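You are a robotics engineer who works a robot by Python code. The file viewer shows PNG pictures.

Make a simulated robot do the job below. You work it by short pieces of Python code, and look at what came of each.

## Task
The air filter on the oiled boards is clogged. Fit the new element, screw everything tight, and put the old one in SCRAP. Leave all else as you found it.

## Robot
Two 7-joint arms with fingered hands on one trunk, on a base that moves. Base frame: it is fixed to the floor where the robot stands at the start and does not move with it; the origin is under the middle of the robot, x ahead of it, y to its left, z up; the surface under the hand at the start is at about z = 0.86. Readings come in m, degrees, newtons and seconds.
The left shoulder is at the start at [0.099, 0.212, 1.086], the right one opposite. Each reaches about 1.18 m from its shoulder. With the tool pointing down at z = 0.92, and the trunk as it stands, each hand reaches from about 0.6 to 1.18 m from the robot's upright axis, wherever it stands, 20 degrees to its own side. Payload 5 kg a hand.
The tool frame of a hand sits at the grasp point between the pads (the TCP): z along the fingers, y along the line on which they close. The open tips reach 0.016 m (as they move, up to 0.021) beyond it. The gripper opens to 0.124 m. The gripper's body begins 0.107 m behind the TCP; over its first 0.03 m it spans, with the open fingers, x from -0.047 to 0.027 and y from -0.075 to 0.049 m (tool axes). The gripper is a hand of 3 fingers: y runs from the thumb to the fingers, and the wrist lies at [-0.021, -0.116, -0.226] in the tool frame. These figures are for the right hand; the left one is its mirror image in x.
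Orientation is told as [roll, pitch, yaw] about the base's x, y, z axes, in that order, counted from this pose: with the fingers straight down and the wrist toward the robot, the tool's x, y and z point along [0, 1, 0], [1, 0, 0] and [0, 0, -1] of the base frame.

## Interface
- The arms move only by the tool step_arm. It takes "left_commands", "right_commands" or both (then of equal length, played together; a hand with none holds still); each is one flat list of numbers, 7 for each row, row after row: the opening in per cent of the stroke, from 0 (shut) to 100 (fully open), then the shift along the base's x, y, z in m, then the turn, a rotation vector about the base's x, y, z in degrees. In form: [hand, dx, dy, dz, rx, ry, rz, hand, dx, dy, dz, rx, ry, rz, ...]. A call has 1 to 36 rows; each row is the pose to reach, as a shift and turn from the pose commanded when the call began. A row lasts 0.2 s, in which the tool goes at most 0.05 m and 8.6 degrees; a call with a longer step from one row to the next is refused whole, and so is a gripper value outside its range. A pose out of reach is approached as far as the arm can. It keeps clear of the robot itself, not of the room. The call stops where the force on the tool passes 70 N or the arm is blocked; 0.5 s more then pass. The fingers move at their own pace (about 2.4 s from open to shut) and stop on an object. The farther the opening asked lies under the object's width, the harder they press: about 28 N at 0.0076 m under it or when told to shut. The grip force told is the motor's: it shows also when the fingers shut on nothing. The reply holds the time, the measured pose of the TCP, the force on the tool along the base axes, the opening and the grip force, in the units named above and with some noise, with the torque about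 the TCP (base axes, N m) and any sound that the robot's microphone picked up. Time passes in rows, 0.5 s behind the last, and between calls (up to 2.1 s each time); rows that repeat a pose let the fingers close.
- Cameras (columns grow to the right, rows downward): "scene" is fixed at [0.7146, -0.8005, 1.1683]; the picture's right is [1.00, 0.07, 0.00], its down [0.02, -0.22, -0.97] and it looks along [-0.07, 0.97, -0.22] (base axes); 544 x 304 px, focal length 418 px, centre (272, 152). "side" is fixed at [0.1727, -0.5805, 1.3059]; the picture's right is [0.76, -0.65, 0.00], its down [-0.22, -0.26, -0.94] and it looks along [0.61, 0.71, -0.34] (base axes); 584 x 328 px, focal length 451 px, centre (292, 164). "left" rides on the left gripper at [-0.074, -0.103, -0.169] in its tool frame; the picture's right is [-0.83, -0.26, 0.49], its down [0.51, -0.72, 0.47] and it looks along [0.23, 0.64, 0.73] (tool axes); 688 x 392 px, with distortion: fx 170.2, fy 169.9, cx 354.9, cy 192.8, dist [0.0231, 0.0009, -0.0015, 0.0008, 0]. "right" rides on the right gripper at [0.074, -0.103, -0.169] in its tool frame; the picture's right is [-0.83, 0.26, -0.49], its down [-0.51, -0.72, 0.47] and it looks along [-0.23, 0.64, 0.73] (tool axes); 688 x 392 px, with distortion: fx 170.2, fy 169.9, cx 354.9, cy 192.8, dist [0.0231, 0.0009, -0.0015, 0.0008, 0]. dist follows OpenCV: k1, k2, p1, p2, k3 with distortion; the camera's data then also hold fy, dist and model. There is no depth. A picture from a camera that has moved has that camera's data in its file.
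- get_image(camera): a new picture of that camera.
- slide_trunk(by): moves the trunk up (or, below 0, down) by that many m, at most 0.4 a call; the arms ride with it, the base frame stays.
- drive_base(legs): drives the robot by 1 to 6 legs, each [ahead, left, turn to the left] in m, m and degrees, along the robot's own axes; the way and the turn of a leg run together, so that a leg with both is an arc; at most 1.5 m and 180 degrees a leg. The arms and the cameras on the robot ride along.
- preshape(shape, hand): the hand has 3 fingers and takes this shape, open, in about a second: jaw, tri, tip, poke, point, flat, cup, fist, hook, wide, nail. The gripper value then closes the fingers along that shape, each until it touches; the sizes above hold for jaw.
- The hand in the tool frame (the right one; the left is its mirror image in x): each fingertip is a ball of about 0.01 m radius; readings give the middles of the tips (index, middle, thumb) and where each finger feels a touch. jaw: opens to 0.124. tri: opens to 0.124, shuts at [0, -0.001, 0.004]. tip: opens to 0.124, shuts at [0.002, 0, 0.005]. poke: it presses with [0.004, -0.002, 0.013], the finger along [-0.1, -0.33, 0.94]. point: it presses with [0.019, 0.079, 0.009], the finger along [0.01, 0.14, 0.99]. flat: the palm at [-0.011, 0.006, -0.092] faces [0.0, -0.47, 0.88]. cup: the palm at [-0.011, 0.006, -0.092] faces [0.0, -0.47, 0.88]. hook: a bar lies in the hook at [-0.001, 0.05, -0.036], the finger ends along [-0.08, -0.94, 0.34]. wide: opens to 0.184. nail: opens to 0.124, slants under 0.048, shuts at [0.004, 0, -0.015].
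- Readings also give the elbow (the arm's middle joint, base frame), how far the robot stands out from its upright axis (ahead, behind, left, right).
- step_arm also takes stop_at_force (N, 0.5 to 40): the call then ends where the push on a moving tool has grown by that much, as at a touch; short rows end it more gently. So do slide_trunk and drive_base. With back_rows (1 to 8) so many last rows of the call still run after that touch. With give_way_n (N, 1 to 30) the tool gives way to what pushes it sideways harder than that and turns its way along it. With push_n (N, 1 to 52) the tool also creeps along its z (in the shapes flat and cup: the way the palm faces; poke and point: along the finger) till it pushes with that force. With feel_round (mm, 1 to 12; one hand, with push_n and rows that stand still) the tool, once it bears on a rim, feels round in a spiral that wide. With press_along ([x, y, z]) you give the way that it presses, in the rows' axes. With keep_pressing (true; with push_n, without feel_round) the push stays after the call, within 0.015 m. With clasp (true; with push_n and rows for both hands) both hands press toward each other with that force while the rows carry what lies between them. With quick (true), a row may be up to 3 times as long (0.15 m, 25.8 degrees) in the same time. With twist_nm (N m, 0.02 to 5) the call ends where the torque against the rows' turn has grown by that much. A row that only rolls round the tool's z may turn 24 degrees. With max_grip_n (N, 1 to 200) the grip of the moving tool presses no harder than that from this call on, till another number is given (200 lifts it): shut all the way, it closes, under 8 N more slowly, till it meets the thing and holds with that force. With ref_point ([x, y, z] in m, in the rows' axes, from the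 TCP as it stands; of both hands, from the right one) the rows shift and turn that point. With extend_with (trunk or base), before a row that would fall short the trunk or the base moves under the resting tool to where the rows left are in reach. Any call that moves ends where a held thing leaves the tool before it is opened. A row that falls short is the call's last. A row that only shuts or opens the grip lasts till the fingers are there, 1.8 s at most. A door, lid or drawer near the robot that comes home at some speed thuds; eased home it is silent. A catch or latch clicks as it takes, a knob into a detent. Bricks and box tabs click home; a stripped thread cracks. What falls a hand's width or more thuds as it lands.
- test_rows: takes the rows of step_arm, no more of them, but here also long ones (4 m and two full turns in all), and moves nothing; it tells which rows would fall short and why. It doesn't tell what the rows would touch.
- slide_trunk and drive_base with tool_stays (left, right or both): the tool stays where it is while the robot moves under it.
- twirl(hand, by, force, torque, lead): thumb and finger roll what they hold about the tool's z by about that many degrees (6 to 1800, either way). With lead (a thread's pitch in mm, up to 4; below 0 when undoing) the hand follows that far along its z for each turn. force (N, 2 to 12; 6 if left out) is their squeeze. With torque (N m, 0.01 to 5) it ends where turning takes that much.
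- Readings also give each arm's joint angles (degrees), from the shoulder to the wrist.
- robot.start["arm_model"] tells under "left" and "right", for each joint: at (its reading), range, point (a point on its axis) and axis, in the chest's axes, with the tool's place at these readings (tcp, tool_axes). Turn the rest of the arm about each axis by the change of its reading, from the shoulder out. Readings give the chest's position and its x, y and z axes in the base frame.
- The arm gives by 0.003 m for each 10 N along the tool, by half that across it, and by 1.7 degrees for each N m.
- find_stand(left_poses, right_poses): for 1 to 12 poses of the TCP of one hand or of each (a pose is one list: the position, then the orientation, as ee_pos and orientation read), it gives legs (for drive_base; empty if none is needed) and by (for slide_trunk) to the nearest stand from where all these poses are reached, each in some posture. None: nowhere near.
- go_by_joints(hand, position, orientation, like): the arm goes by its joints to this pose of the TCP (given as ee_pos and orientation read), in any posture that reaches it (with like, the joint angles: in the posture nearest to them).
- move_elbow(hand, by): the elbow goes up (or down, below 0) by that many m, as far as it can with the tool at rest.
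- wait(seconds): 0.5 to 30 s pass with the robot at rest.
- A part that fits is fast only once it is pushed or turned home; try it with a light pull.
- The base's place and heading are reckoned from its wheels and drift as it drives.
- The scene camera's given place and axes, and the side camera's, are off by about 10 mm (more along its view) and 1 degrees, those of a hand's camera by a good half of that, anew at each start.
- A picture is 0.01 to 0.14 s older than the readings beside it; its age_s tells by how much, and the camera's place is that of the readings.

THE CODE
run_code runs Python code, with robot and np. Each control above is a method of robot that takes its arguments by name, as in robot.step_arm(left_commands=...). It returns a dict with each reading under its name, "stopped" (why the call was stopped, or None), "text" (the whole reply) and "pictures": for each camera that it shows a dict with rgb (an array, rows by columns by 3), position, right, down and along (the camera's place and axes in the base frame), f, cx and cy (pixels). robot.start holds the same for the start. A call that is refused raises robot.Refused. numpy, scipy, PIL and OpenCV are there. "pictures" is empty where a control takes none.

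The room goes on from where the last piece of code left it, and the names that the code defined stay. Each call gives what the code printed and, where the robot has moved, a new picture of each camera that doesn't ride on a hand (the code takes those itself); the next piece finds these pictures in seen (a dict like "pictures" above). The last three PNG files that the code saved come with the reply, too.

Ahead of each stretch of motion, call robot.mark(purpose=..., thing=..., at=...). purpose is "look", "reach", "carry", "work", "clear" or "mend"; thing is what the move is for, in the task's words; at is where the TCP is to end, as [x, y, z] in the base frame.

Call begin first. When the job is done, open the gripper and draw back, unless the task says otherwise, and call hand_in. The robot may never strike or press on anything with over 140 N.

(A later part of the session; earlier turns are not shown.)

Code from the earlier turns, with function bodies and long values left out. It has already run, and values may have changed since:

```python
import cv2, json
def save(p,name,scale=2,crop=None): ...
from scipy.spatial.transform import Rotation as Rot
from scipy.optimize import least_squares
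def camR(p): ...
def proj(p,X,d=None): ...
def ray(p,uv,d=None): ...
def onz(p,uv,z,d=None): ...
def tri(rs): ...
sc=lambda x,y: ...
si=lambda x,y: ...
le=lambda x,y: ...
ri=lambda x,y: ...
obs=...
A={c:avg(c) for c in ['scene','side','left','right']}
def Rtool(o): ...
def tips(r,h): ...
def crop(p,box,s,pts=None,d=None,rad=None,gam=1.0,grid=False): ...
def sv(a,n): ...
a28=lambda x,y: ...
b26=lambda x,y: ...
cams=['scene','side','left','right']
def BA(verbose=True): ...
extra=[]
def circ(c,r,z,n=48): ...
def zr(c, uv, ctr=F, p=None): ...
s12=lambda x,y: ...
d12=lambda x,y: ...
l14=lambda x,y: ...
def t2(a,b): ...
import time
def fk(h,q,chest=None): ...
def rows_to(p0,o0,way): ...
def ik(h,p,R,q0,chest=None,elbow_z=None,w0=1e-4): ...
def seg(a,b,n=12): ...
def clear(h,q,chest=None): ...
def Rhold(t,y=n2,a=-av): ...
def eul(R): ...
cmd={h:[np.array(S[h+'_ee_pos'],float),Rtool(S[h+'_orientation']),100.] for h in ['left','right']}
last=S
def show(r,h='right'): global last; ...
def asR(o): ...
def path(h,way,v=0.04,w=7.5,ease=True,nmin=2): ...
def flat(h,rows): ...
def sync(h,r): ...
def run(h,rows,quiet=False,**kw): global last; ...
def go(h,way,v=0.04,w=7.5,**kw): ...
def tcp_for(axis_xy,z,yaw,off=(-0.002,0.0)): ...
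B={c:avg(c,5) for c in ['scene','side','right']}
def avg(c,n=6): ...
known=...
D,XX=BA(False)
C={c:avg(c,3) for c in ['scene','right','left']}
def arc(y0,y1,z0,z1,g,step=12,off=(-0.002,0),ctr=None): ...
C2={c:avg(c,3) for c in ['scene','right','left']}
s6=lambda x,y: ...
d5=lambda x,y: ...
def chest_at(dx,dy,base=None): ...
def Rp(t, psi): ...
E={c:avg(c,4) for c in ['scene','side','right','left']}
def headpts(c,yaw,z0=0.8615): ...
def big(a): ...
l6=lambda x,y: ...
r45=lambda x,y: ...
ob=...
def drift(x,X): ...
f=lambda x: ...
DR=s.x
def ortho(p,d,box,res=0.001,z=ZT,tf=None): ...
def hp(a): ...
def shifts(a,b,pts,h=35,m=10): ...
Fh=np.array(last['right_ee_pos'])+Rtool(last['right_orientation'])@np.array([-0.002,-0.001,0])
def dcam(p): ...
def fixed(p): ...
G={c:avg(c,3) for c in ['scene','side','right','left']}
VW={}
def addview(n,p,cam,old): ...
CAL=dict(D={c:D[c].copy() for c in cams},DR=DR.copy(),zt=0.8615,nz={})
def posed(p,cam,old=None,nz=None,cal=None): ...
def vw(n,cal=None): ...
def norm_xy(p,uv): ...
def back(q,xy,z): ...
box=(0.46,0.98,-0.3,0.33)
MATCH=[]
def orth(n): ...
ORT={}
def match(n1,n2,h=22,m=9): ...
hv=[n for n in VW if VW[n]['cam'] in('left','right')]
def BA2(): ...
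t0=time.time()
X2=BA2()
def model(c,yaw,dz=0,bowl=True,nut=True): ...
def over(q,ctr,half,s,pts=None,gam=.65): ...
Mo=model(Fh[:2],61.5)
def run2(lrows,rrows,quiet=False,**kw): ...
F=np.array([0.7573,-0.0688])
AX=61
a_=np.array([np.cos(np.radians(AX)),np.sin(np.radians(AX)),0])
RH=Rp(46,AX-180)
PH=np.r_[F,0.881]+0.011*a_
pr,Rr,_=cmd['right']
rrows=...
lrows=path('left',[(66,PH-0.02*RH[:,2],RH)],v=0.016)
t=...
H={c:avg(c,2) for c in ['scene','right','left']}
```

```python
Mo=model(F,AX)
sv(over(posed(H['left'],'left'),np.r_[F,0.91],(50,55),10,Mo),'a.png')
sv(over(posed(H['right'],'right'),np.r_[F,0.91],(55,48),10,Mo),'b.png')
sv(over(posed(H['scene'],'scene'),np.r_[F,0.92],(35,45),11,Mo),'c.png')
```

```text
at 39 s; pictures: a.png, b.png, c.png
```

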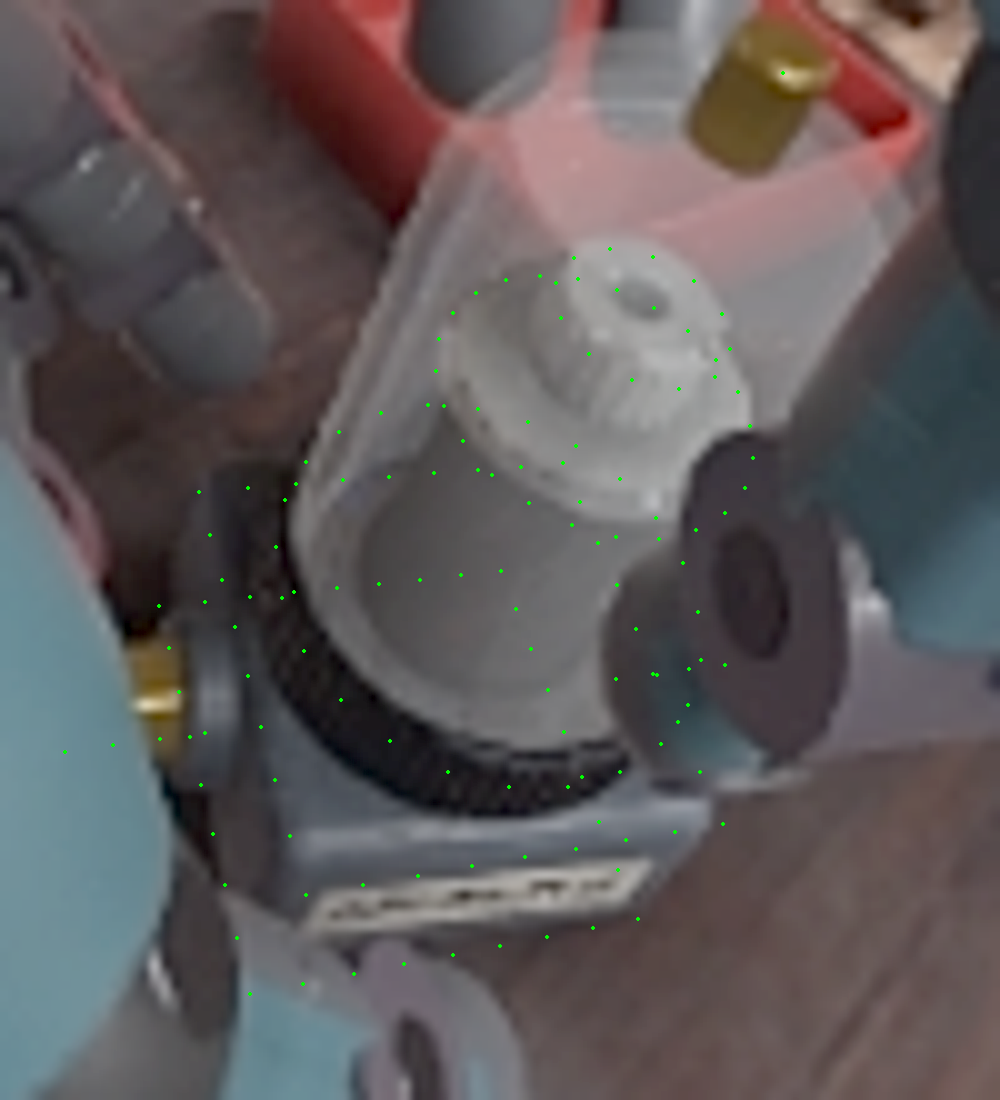

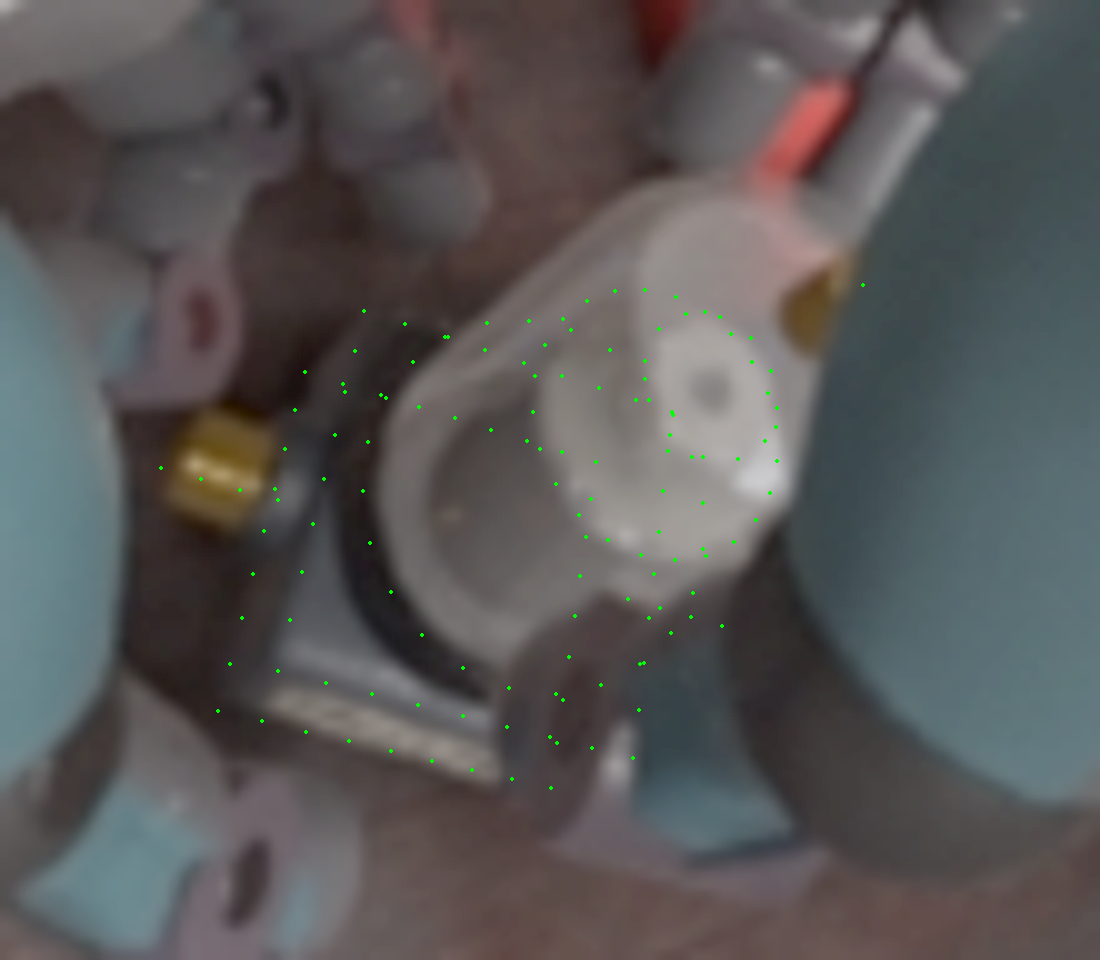

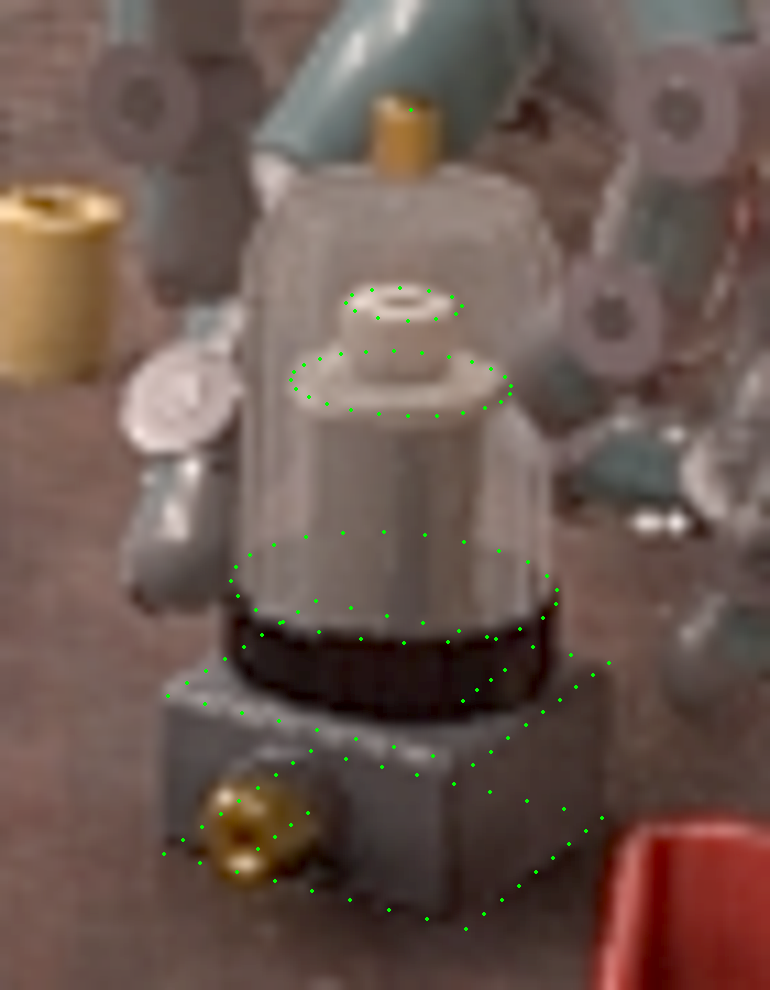

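```python
AX=60; a_=np.array([np.cos(np.radians(AX)),np.sin(np.radians(AX)),0])
RH=Rp(46,AX-180); PH=np.r_[F,0.8825]+0.011*a_
r=go('left',[(58,PH,RH)],v=0.007,stop_at_force=4)
if not r['stopped']:
    robot.mark(purpose='work',thing='filter head',at=PH.tolist())
    r=run('left',[(25,PH,RH)]*2)
H={c:avg(c,2) for c in ['scene','right','left']}
Mo=model(F,AX,0.001)
sv(over(posed(H['left'],'left'),np.r_[F,0.91],(70,65),8,Mo),'a.png')
sv(over(posed(H['right'],'right'),np.r_[F,0.91],(70,55),9,Mo),'b.png')
sv(over(posed(H['scene'],'scene'),np.r_[F,0.92],(50,50),10,Mo),'c.png')
```

```text
t 40.3 stopped: None
left {'ee_pos': [0.7626, -0.058, 0.8832], 'orientation': [-46.1, -0.1, -30.1], 'ft_force': [-0.2, -0.1, 0.2], 'torque': [-0.02, -0.01, -0.02], 'gripper_width': 0.0709, 'grasp_force': 0.0, 'shape': 'tip', 'fingertips': [[-0.0001, 0.0441, 0.0051], [0.0134, -0.0043, -0.0561], [0.0006, -0.0473, 0.0044]], 'joint angles': [141.0, 19.8, -118.3, 91.7, 136.8, -13.0, 23.6], 'elbow': [0.5472, 0.5137, 1.1894]}
{"left joints allow a turn about the tool's z of": [140.0, -40.0]}
t 41.8 stopped: None
left {'ee_pos': [0.7622, -0.0606, 0.8826], 'orientation': [-46.1, 0.1, -30.0], 'ft_force': [0.4, -0.3, -0.1], 'mean force': [0.63, -0.16, -0.08], 'torque': [0.01, 0.02, 0.01], 'gripper_width': 0.0498, 'grasp_force': 28.0, 'shape': 'tip', 'fingertips': [[0.0001, 0.0343, 0.0053], [0.0124, -0.0045, -0.0664], [0.0001, -0.0366, 0.0034]], 'touch': [[-0.0001, 0.0285, 0.0054], None, [0.0002, -0.0285, 0.0048]], 'joint angles': [141.0, 19.6, -118.3, 91.6, 136.8, -13.0, 23.7], 'elbow': [0.5497, 0.5102, 1.1865]}
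{"left joints allow a turn about the tool's z of": [140.0, -40.0]}
at 42 s; pictures: scene, side, a.png, b.png, c.png
```

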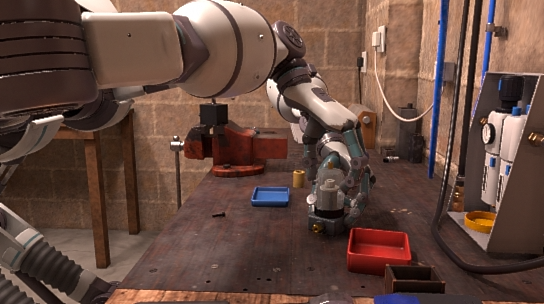

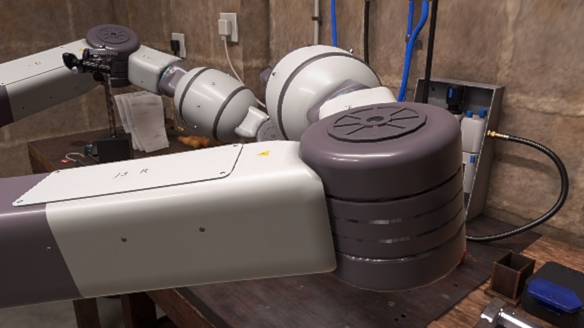

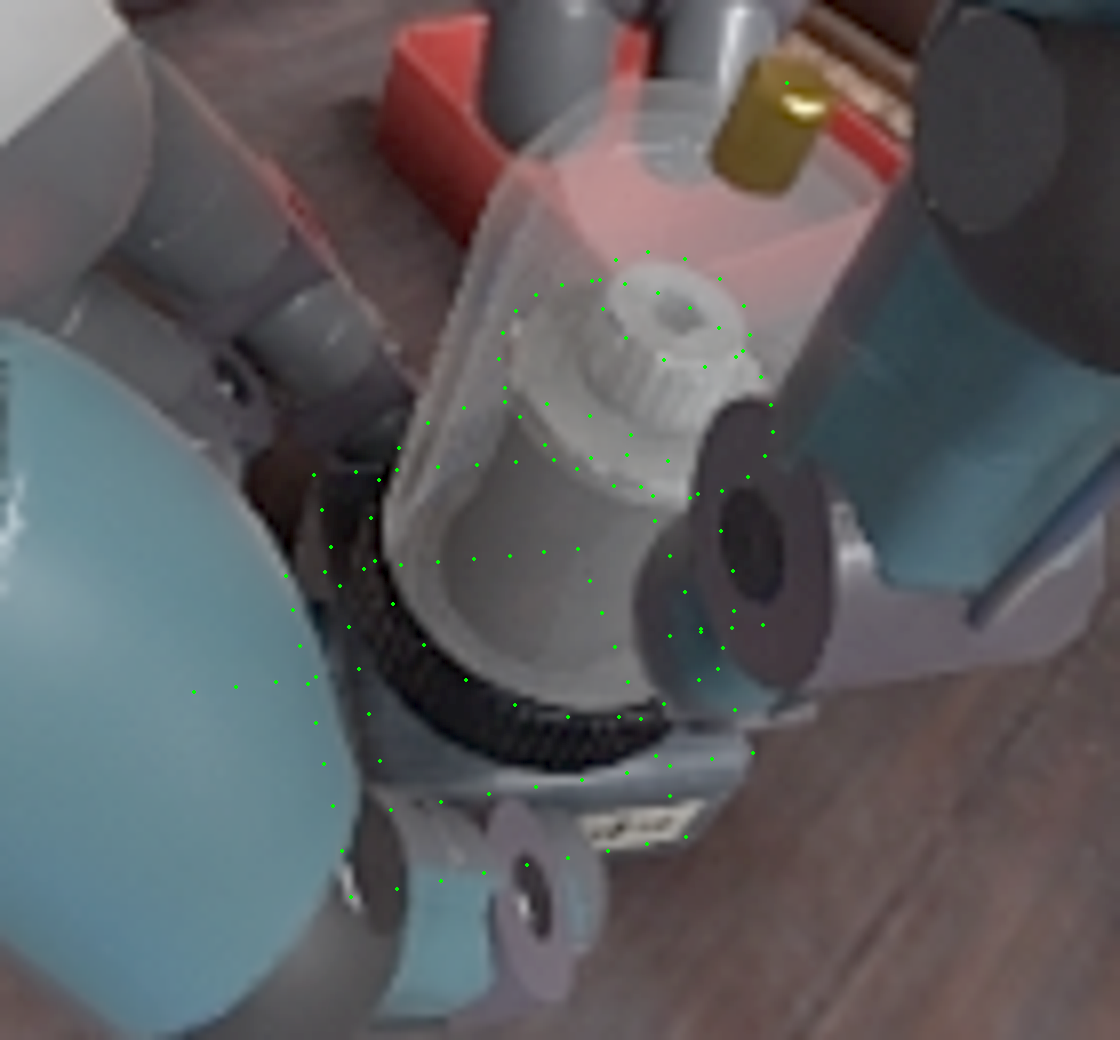

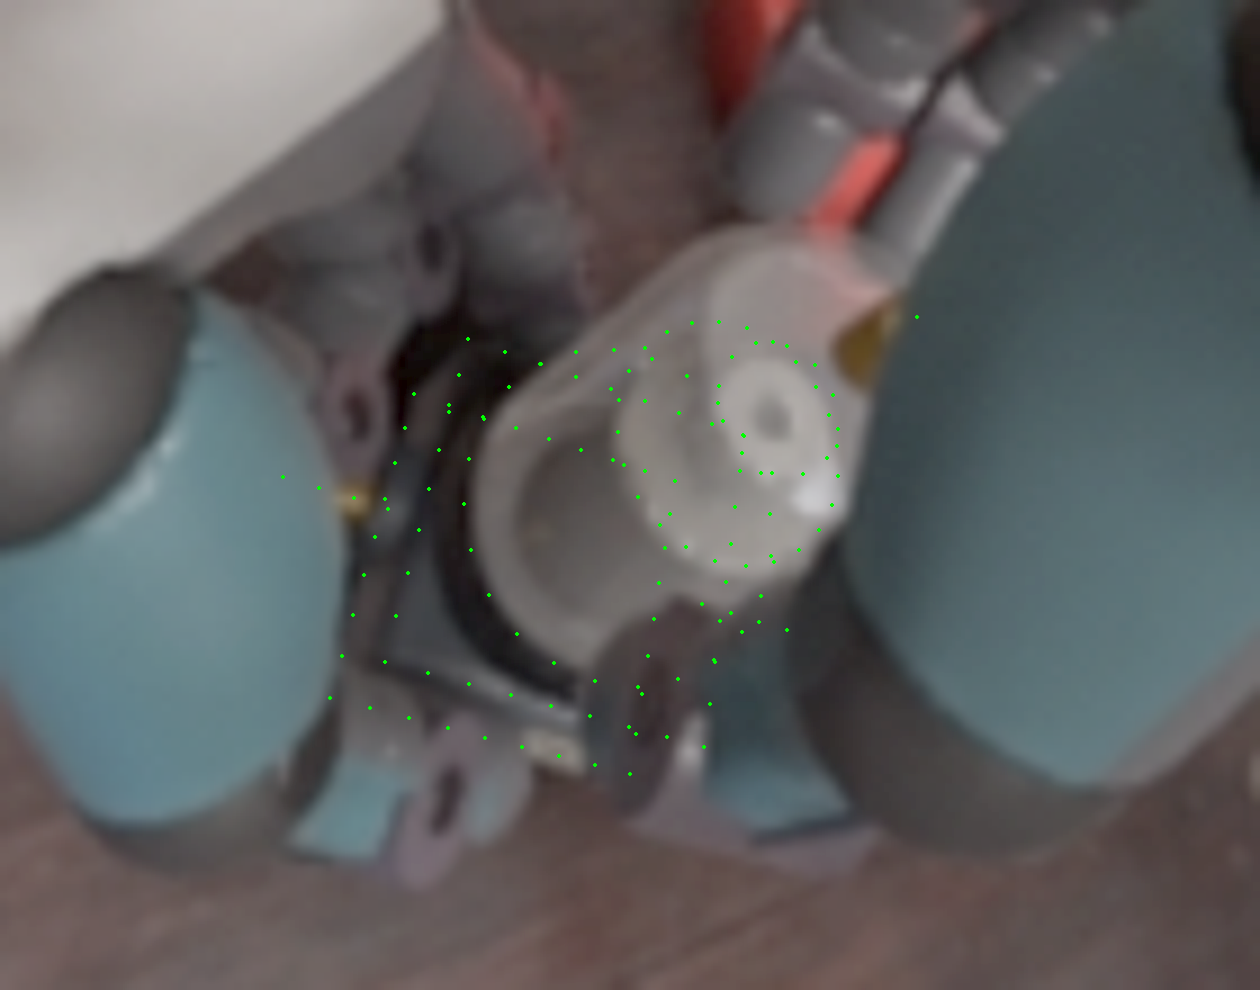

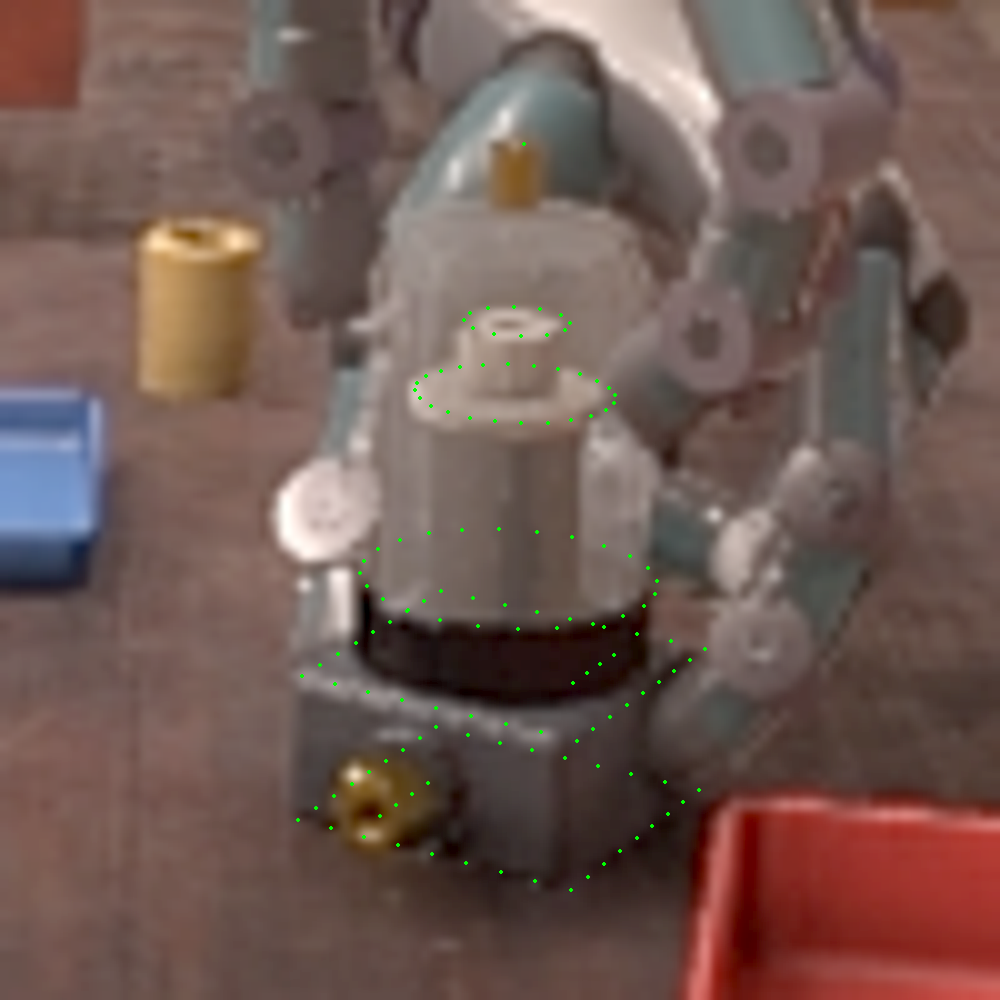

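```python
def pick(q,ctr,half,s,xy):
    uv=proj(q,ctr)[0]; return ray(q,(int(uv[0]-half[0])+xy[0]/s,int(uv[1]-half[1])+xy[1]/s))
X,e=tri([pick(posed(H['left'],'left'),np.r_[F,0.91],(70,65),8,(677,316)),pick(posed(H['right'],'right'),np.r_[F,0.91],(70,55),9,(772,418)),pick(posed(H['scene'],'scene'),np.r_[F,0.92],(50,50),10,(513,323))]); print(X,e)
F=X[:2].copy(); NUTTOP=X[2]
OFF=(-0.0025,-0.0012)
robot.mark(purpose='work',thing='filter bowl',at=tcp_for(F,0.958,-5,OFF).tolist())
ZB=0.958
rows=arc(-40,-58,0.959,ZB,48,step=6,off=OFF); rows+=[(22,rows[-1][1],rows[-1][2])]*2
r=run('right',rows)
r=run('right',arc(-58,-28,ZB,ZB+0.0002,22,step=3.4,off=OFF),twist_nm=1.3); show(r,['left'])
def look(n=2,ctr=None,pts=None,name='abc',hs=((70,65),(70,55),(50,50))):
    global H
    H={c:avg(c,n) for c in ['scene','right','left']}; ctr=np.r_[F,0.92] if ctr is None else ctr
    for c,h,s,nm in zip(['left','right','scene'],hs,(8,8,9),name): sv(over(posed(H[c],c),ctr,h,s,pts),nm+'.png')
look(pts=model(F,AX,0.001))
```

```text
[ 0.75640279 -0.06806734  0.95416361] [0.4, 0.4, 0.4]
t 44.2 stopped: None
right {'ee_pos': [0.7588, -0.0682, 0.9573], 'orientation': [-0.2, -0.1, -58.0], 'ft_force': [-0.1, 0.6, 0.3], 'mean force': [0.13, 0.54, 0.08], 'torque': [0.05, 0.03, -0.04], 'gripper_width': 0.0412, 'grasp_force': 27.4, 'shape': 'jaw', 'fingertips': [[0.0082, 0.0291, 0.0059], [-0.0148, 0.0294, 0.0045], [0.0003, -0.0324, 0.0029]], 'touch': [[0.0069, 0.023, 0.0045], [-0.0131, 0.0232, 0.0031], [-0.0004, -0.0248, 0.0026]], 'joint angles': [144.2, 44.9, -101.0, 109.2, -109.9, 106.2, -63.3], 'elbow': [0.4468, -0.3587, 1.1918]}
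{"right joints allow a turn about the tool's z of": [250.0, -90.0]}
t 46.4 stopped: None
right {'ee_pos': [0.7577, -0.0672, 0.9573], 'orientation': [-0.2, 0.0, -28.0], 'ft_force': [-0.9, 0.0, -0.2], 'torque': [-0.05, -0.06, -0.05], 'gripper_width': 0.0399, 'grasp_force': 28.1, 'shape': 'jaw', 'fingertips': [[0.0082, 0.0291, 0.0059], [-0.0156, 0.0292, 0.0057], [-0.0021, -0.0332, 0.0026]], 'touch': [[0.0056, 0.0226, 0.006], [-0.0125, 0.0241, 0.0049], [-0.0016, -0.0251, 0.0025]], 'joint angles': [144.4, 52.5, -100.4, 115.0, -115.2, 89.1, -90.0], 'elbow': [0.4007, -0.4028, 1.1837]}
{"right joints allow a turn about the tool's z of": [280.0, -60.0]}
t 46.4 stopped: None
left {'ee_pos': [0.7621, -0.0607, 0.8826], 'orientation': [-46.1, 0.0, -30.0], 'ft_force': [0.0, -0.5, 0.0], 'torque': [0.04, 0.02, 0.11], 'gripper_width': 0.0485, 'grasp_force': 27.7, 'shape': 'tip', 'fingertips': [[0.0001, 0.0343, 0.0053], [0.0129, -0.0038, -0.0705], [0.0003, -0.0364, 0.0038]], 'touch': [[0.0005, 0.0274, 0.0056], None, [-0.0008, -0.0295, 0.0044]], 'joint angles': [140.9, 19.5, -118.5, 91.5, 136.8, -12.8, 23.8], 'elbow': [0.5479, 0.5058, 1.189]}
{"right joints allow a turn about the tool's z of": [280.0, -60.0]}
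at 46 s; pictures: scene, side, a.png, b.png, c.png
```

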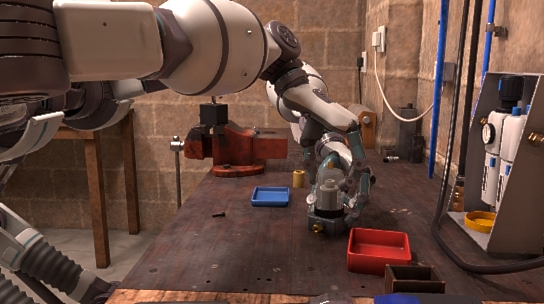

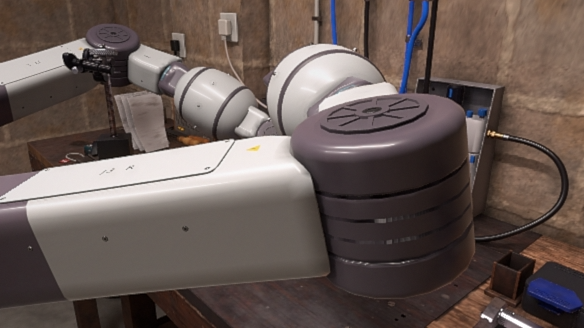

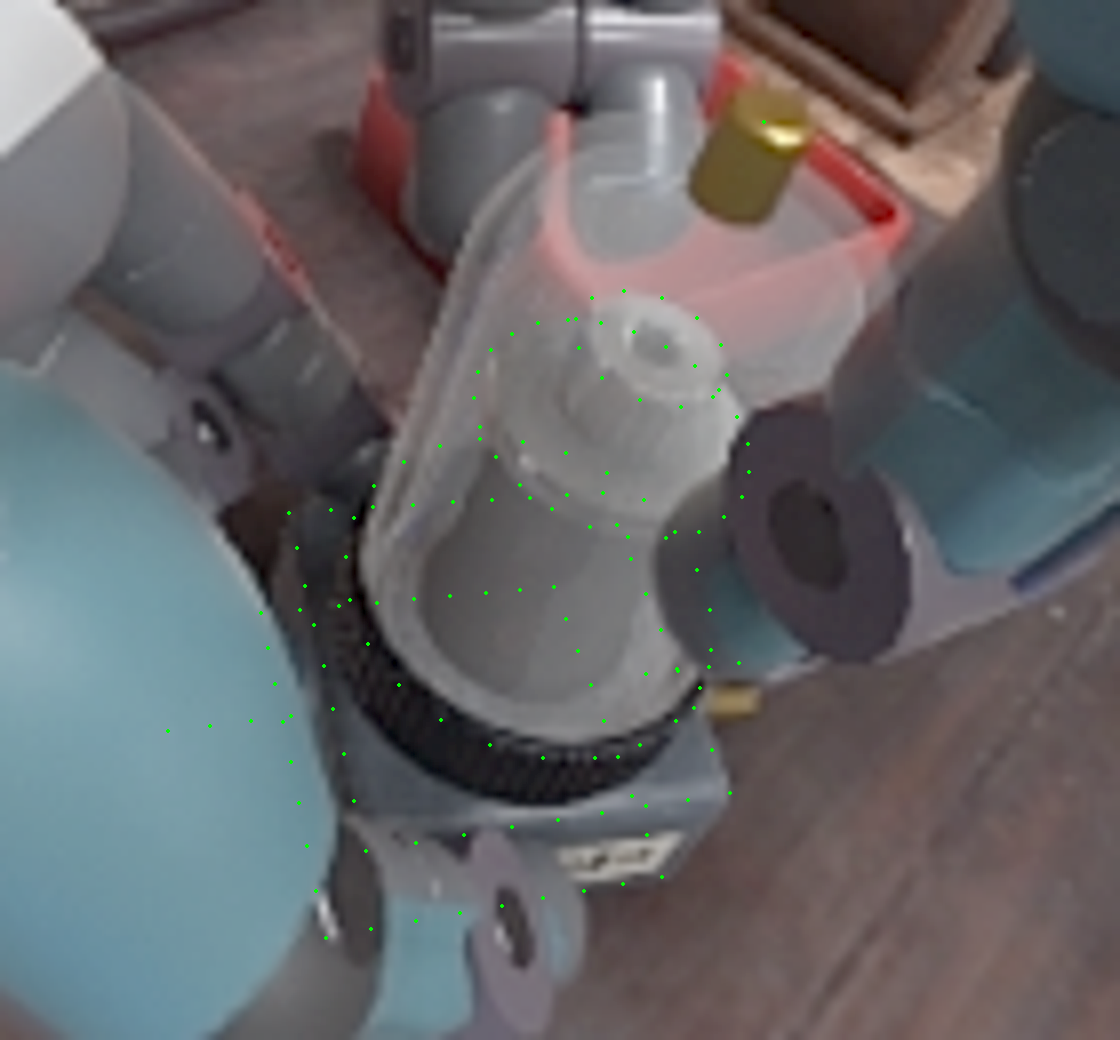

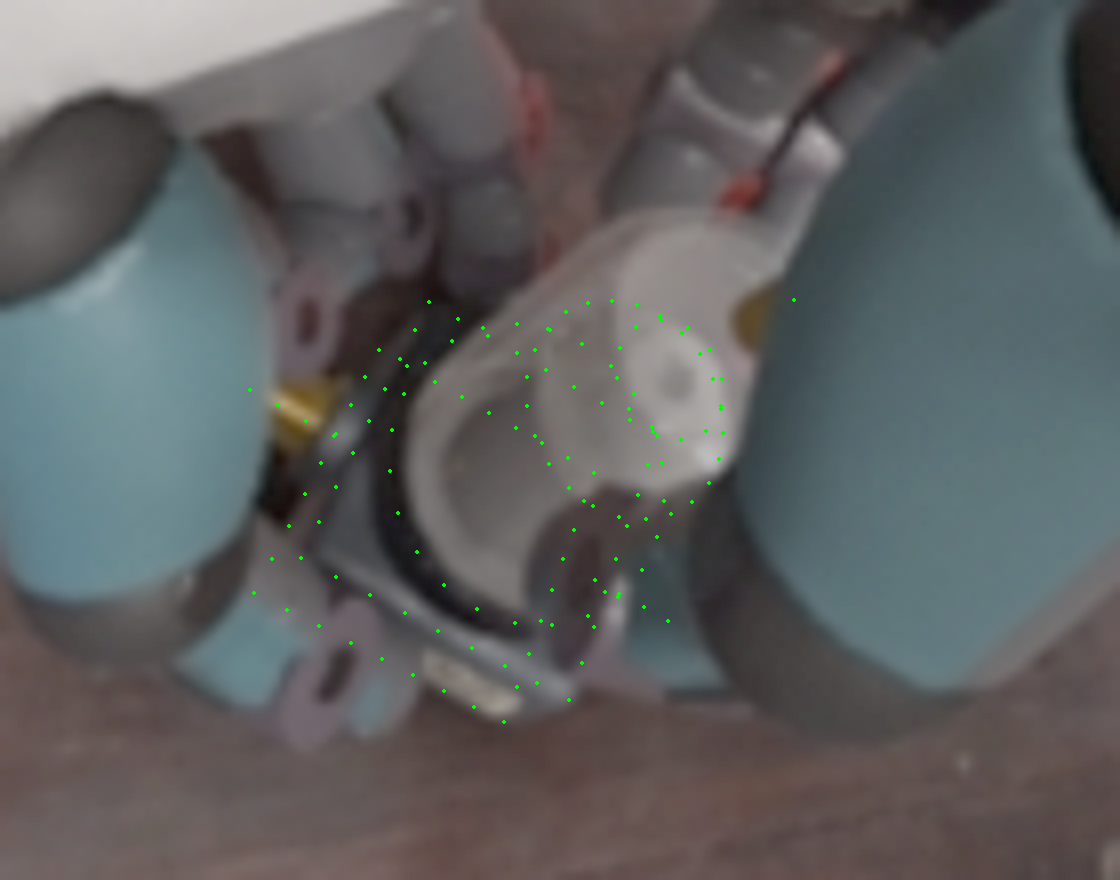

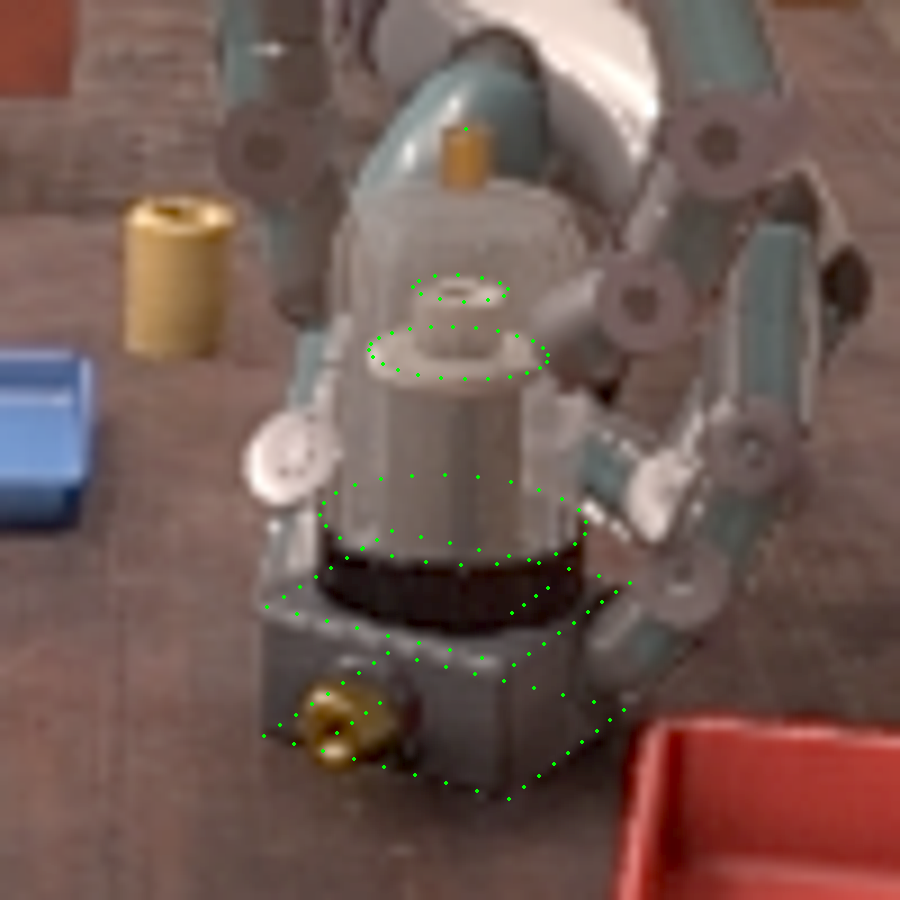

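```python
def turn(y0,y1,g,z=None,step=14,**kw):
    z0=cmd['right'][0][2]; z=z0 if z is None else z
    try: return run('right',arc(y0,y1,z0,z,g,step=step,off=OFF),**kw)
    except robot.Refused as e:
        print('refused',str(e)[:200]); return run('right',arc(y0,y1,z0,z,g,step=8.4,off=OFF),**kw)
def brief(r):
    print('t',r['clock'],r['stopped'],'R',r['right_ee_pos'],r['right_orientation'],'F',r['right_ft_force'],'T',r['right_torque'],'w',r['right_gripper_width'],r['right_grasp_force'],'| L F',r['left_ft_force'],'T',r['left_torque'],r['left_gripper_width'],r['left_elbow'])
    ex={k:v for k,v in r.items() if not k.startswith(('left','right')) and k not in('text','pictures','stopped','clock','stands out','chest axes','chest position','robot x, y, heading','trunk travel left (down, up)')}
    if ex: print('   ',ex)
r=turn(-28,10,22,step=10,push_n=2.5,press_along=[0,0,1],quiet=True); brief(r); print(r['text'][:300])
look(pts=None,hs=((90,75),(80,60),(55,55)))
```

```text
t 47.6 None R [0.7559, -0.0663, 0.9578] [-0.3, 0.2, 9.5] F [-1.9, 0.8, -2.8] T [-0.01, -0.02, -0.03] w 0.04 27.8 | L F [2.2, -0.4, -0.6] T [0.07, 0.06, 0.05] 0.0485 [0.5479, 0.5058, 1.189]
clock: 47.6
left_ee_pos: [0.7624, -0.0605, 0.8827]
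left_orientation: [-46.1, 0.1, -30.0]
left_ft_force: [2.2, -0.4, -0.6]
left_torque: [0.07, 0.06, 0.05]
left_gripper_width: 0.0485
left_grasp_force: 28.2
left_shape: tip
left_fingertips: [[0.0001, 0.0343, 0.0053], [0.0129, -0.0038, -0.0705], [-0.0013
at 48 s; pictures: scene, side, a.png, b.png, c.png
```

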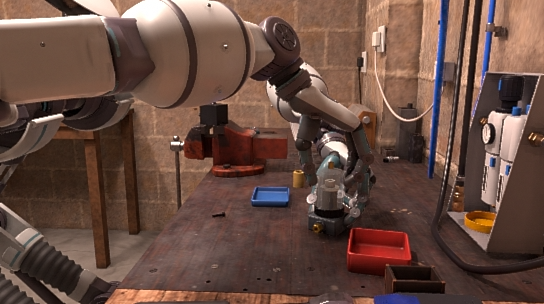

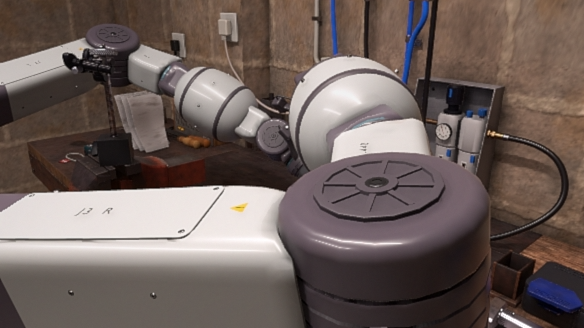

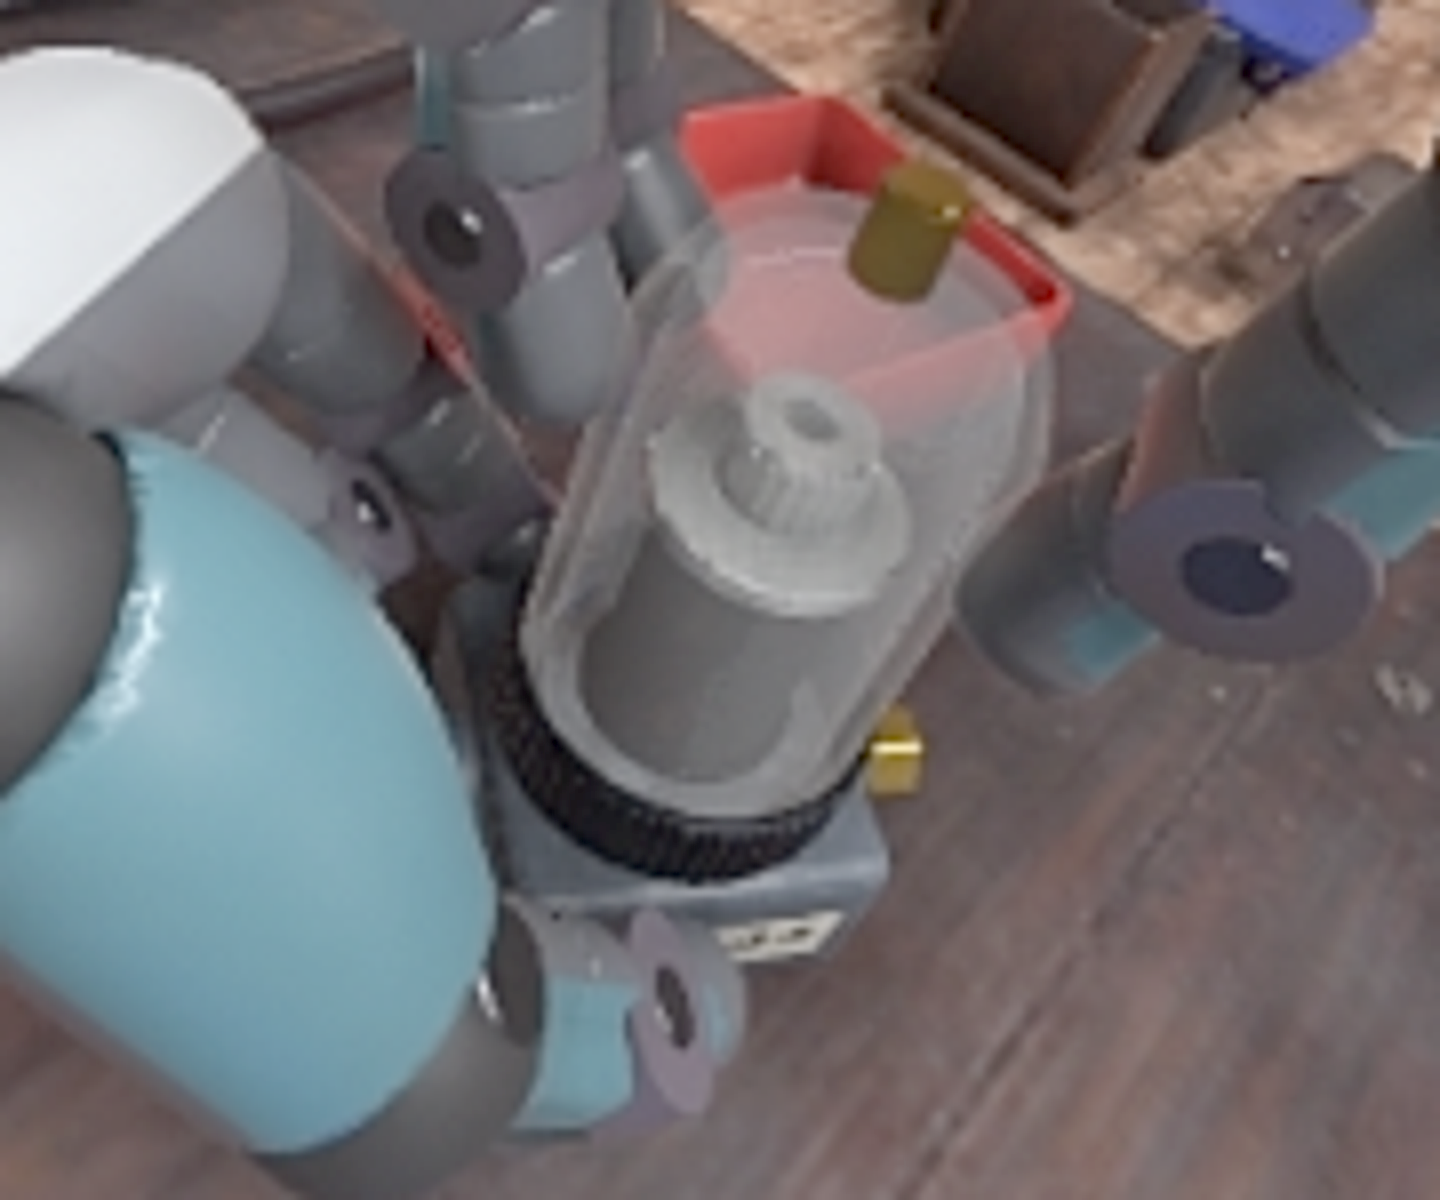

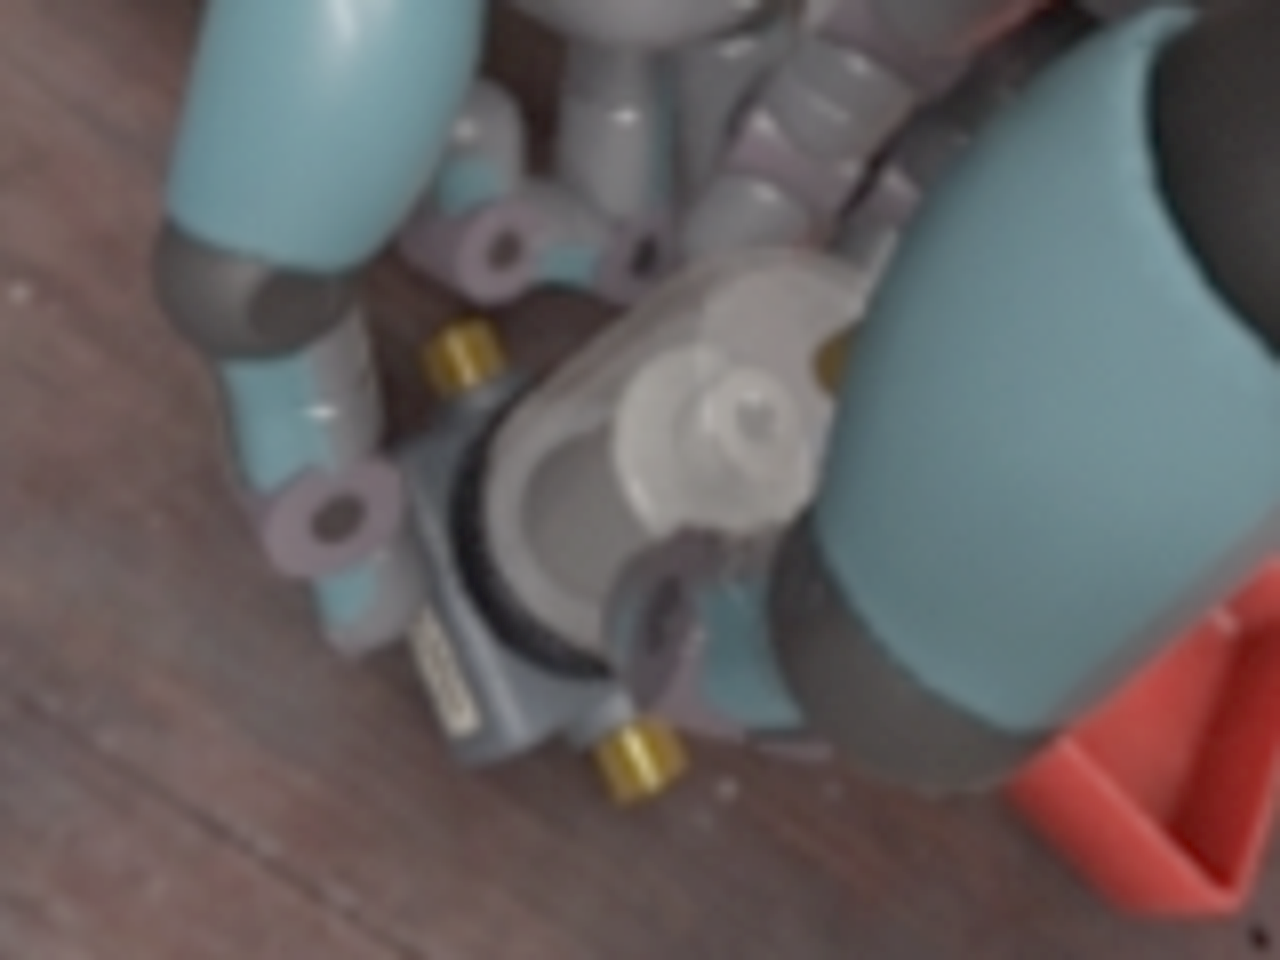

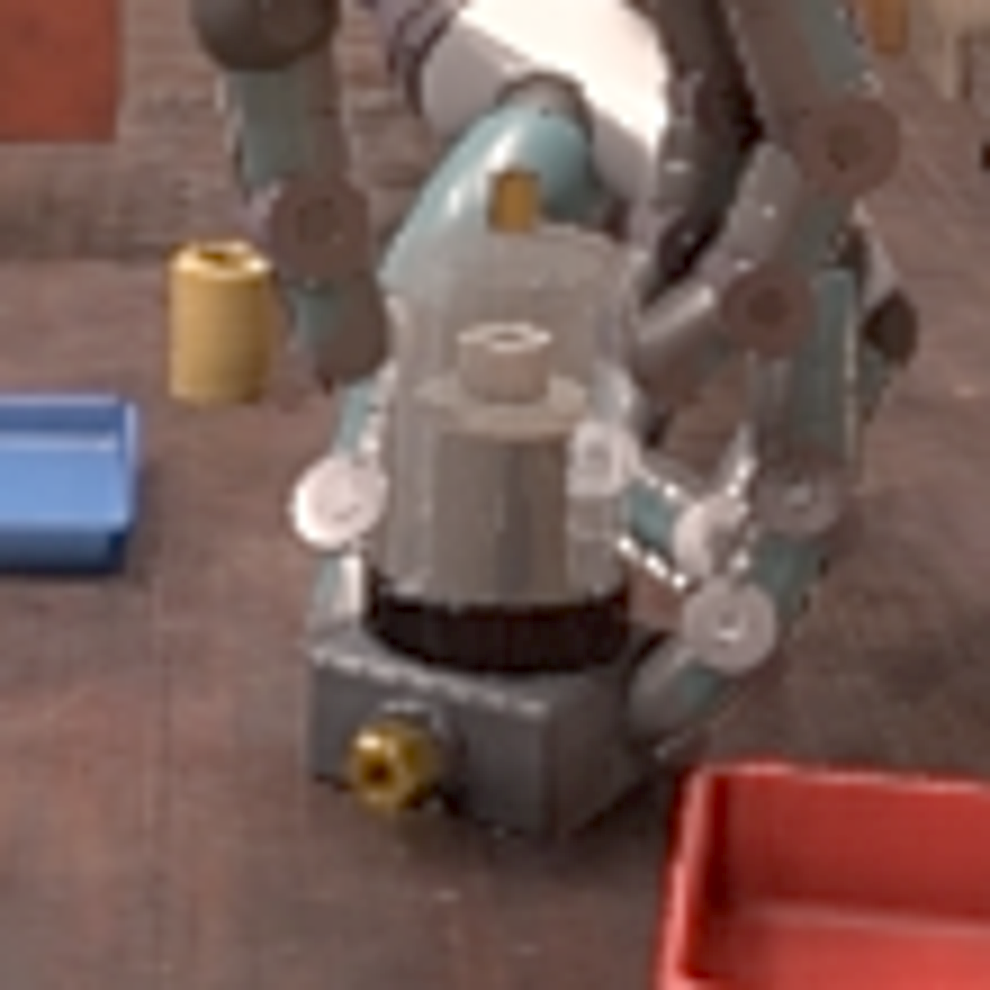

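```python
yaw=10; total=68
OFF=(-0.0025,-0.0008)
def regrip(y0,y1,z,gopen=48,gshut=22,step=15):
    p,R,_=cmd['right']
    rows=[(gopen,p,R)]+arc(y0,y1,p[2],z,gopen,step=step,off=OFF); rows+=[(gshut,rows[-1][1],rows[-1][2])]
    return run('right',rows,quiet=True)
free=False
for k in range(3):
    r=regrip(yaw,-68,ZB+0.002*total/360); brief(r)
    if r['stopped']: break
    z0=r['right_ee_pos'][2]
    r=turn(-68,20,22,step=12.6,push_n=2.2,press_along=[0,0,1],quiet=True); brief(r); yaw=20; total+=88
    print('total',total,'rise',round(r['right_ee_pos'][2]-z0,4))
    if r['stopped'] or r['right_ee_pos'][2]-z0>0.003: free=True; break
look(pts=None,hs=((90,75),(80,60),(55,55)))
```

```text
t 51.7 None R [0.7596, -0.0659, 0.9599] [0.0, -0.2, -67.4] F [0.7, 1.1, -1.0] T [0.05, 0.02, 0.05] w 0.0414 27.8 | L F [-0.5, 0.3, 0.7] T [0.01, 0.05, 0.01] 0.0485 [0.5503, 0.5092, 1.1905]
t 53.7 None R [0.7558, -0.0642, 0.9606] [-0.1, 0.3, 20.2] F [-3.2, 1.1, -1.7] T [-0.01, 0.09, -0.07] w 0.0403 27.7 | L F [2.9, -0.2, 0.3] T [0.03, 0.06, 0.08] 0.0485 [0.5499, 0.5118, 1.1892]
total 156 rise 0.0007
t 57.8 None R [0.76, -0.0672, 0.9604] [0.3, -0.4, -67.8] F [0.5, 2.0, -0.4] T [0.0, -0.01, 0.01] w 0.0406 27.5 | L F [-1.1, 0.4, 0.6] T [0.01, 0.02, -0.02] 0.0485 [0.5511, 0.5116, 1.1846]
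t 59.8 None R [0.756, -0.0667, 0.9625] [0.0, -0.3, 20.1] F [-3.7, 0.6, -1.6] T [0.0, 0.07, -0.04] w 0.0395 28.0 | L F [3.6, -1.4, 0.1] T [0.04, 0.04, 0.07] 0.0485 [0.5511, 0.5086, 1.1891]
total 244 rise 0.0021
t 63.9 None R [0.7613, -0.0675, 0.9611] [0.3, -0.5, -67.8] F [1.1, 0.0, -0.2] T [0.03, 0.02, 0.03] w 0.0409 27.8 | L F [-0.2, -1.1, 0.8] T [0.02, 0.02, -0.03] 0.0485 [0.5486, 0.5147, 1.1905]
t 66.0 None R [0.7561, -0.064, 0.9598] [0.3, 0.0, 19.9] F [-5.1, -0.3, -1.6] T [-0.05, 0.12, -0.03] w 0.0401 28.0 | L F [3.8, -1.3, 0.2] T [0.06, 0.13, 0.07] 0.0487 [0.547, 0.508, 1.1885]
total 332 rise -0.0013
at 66 s; pictures: scene, side, a.png, b.png, c.png
```

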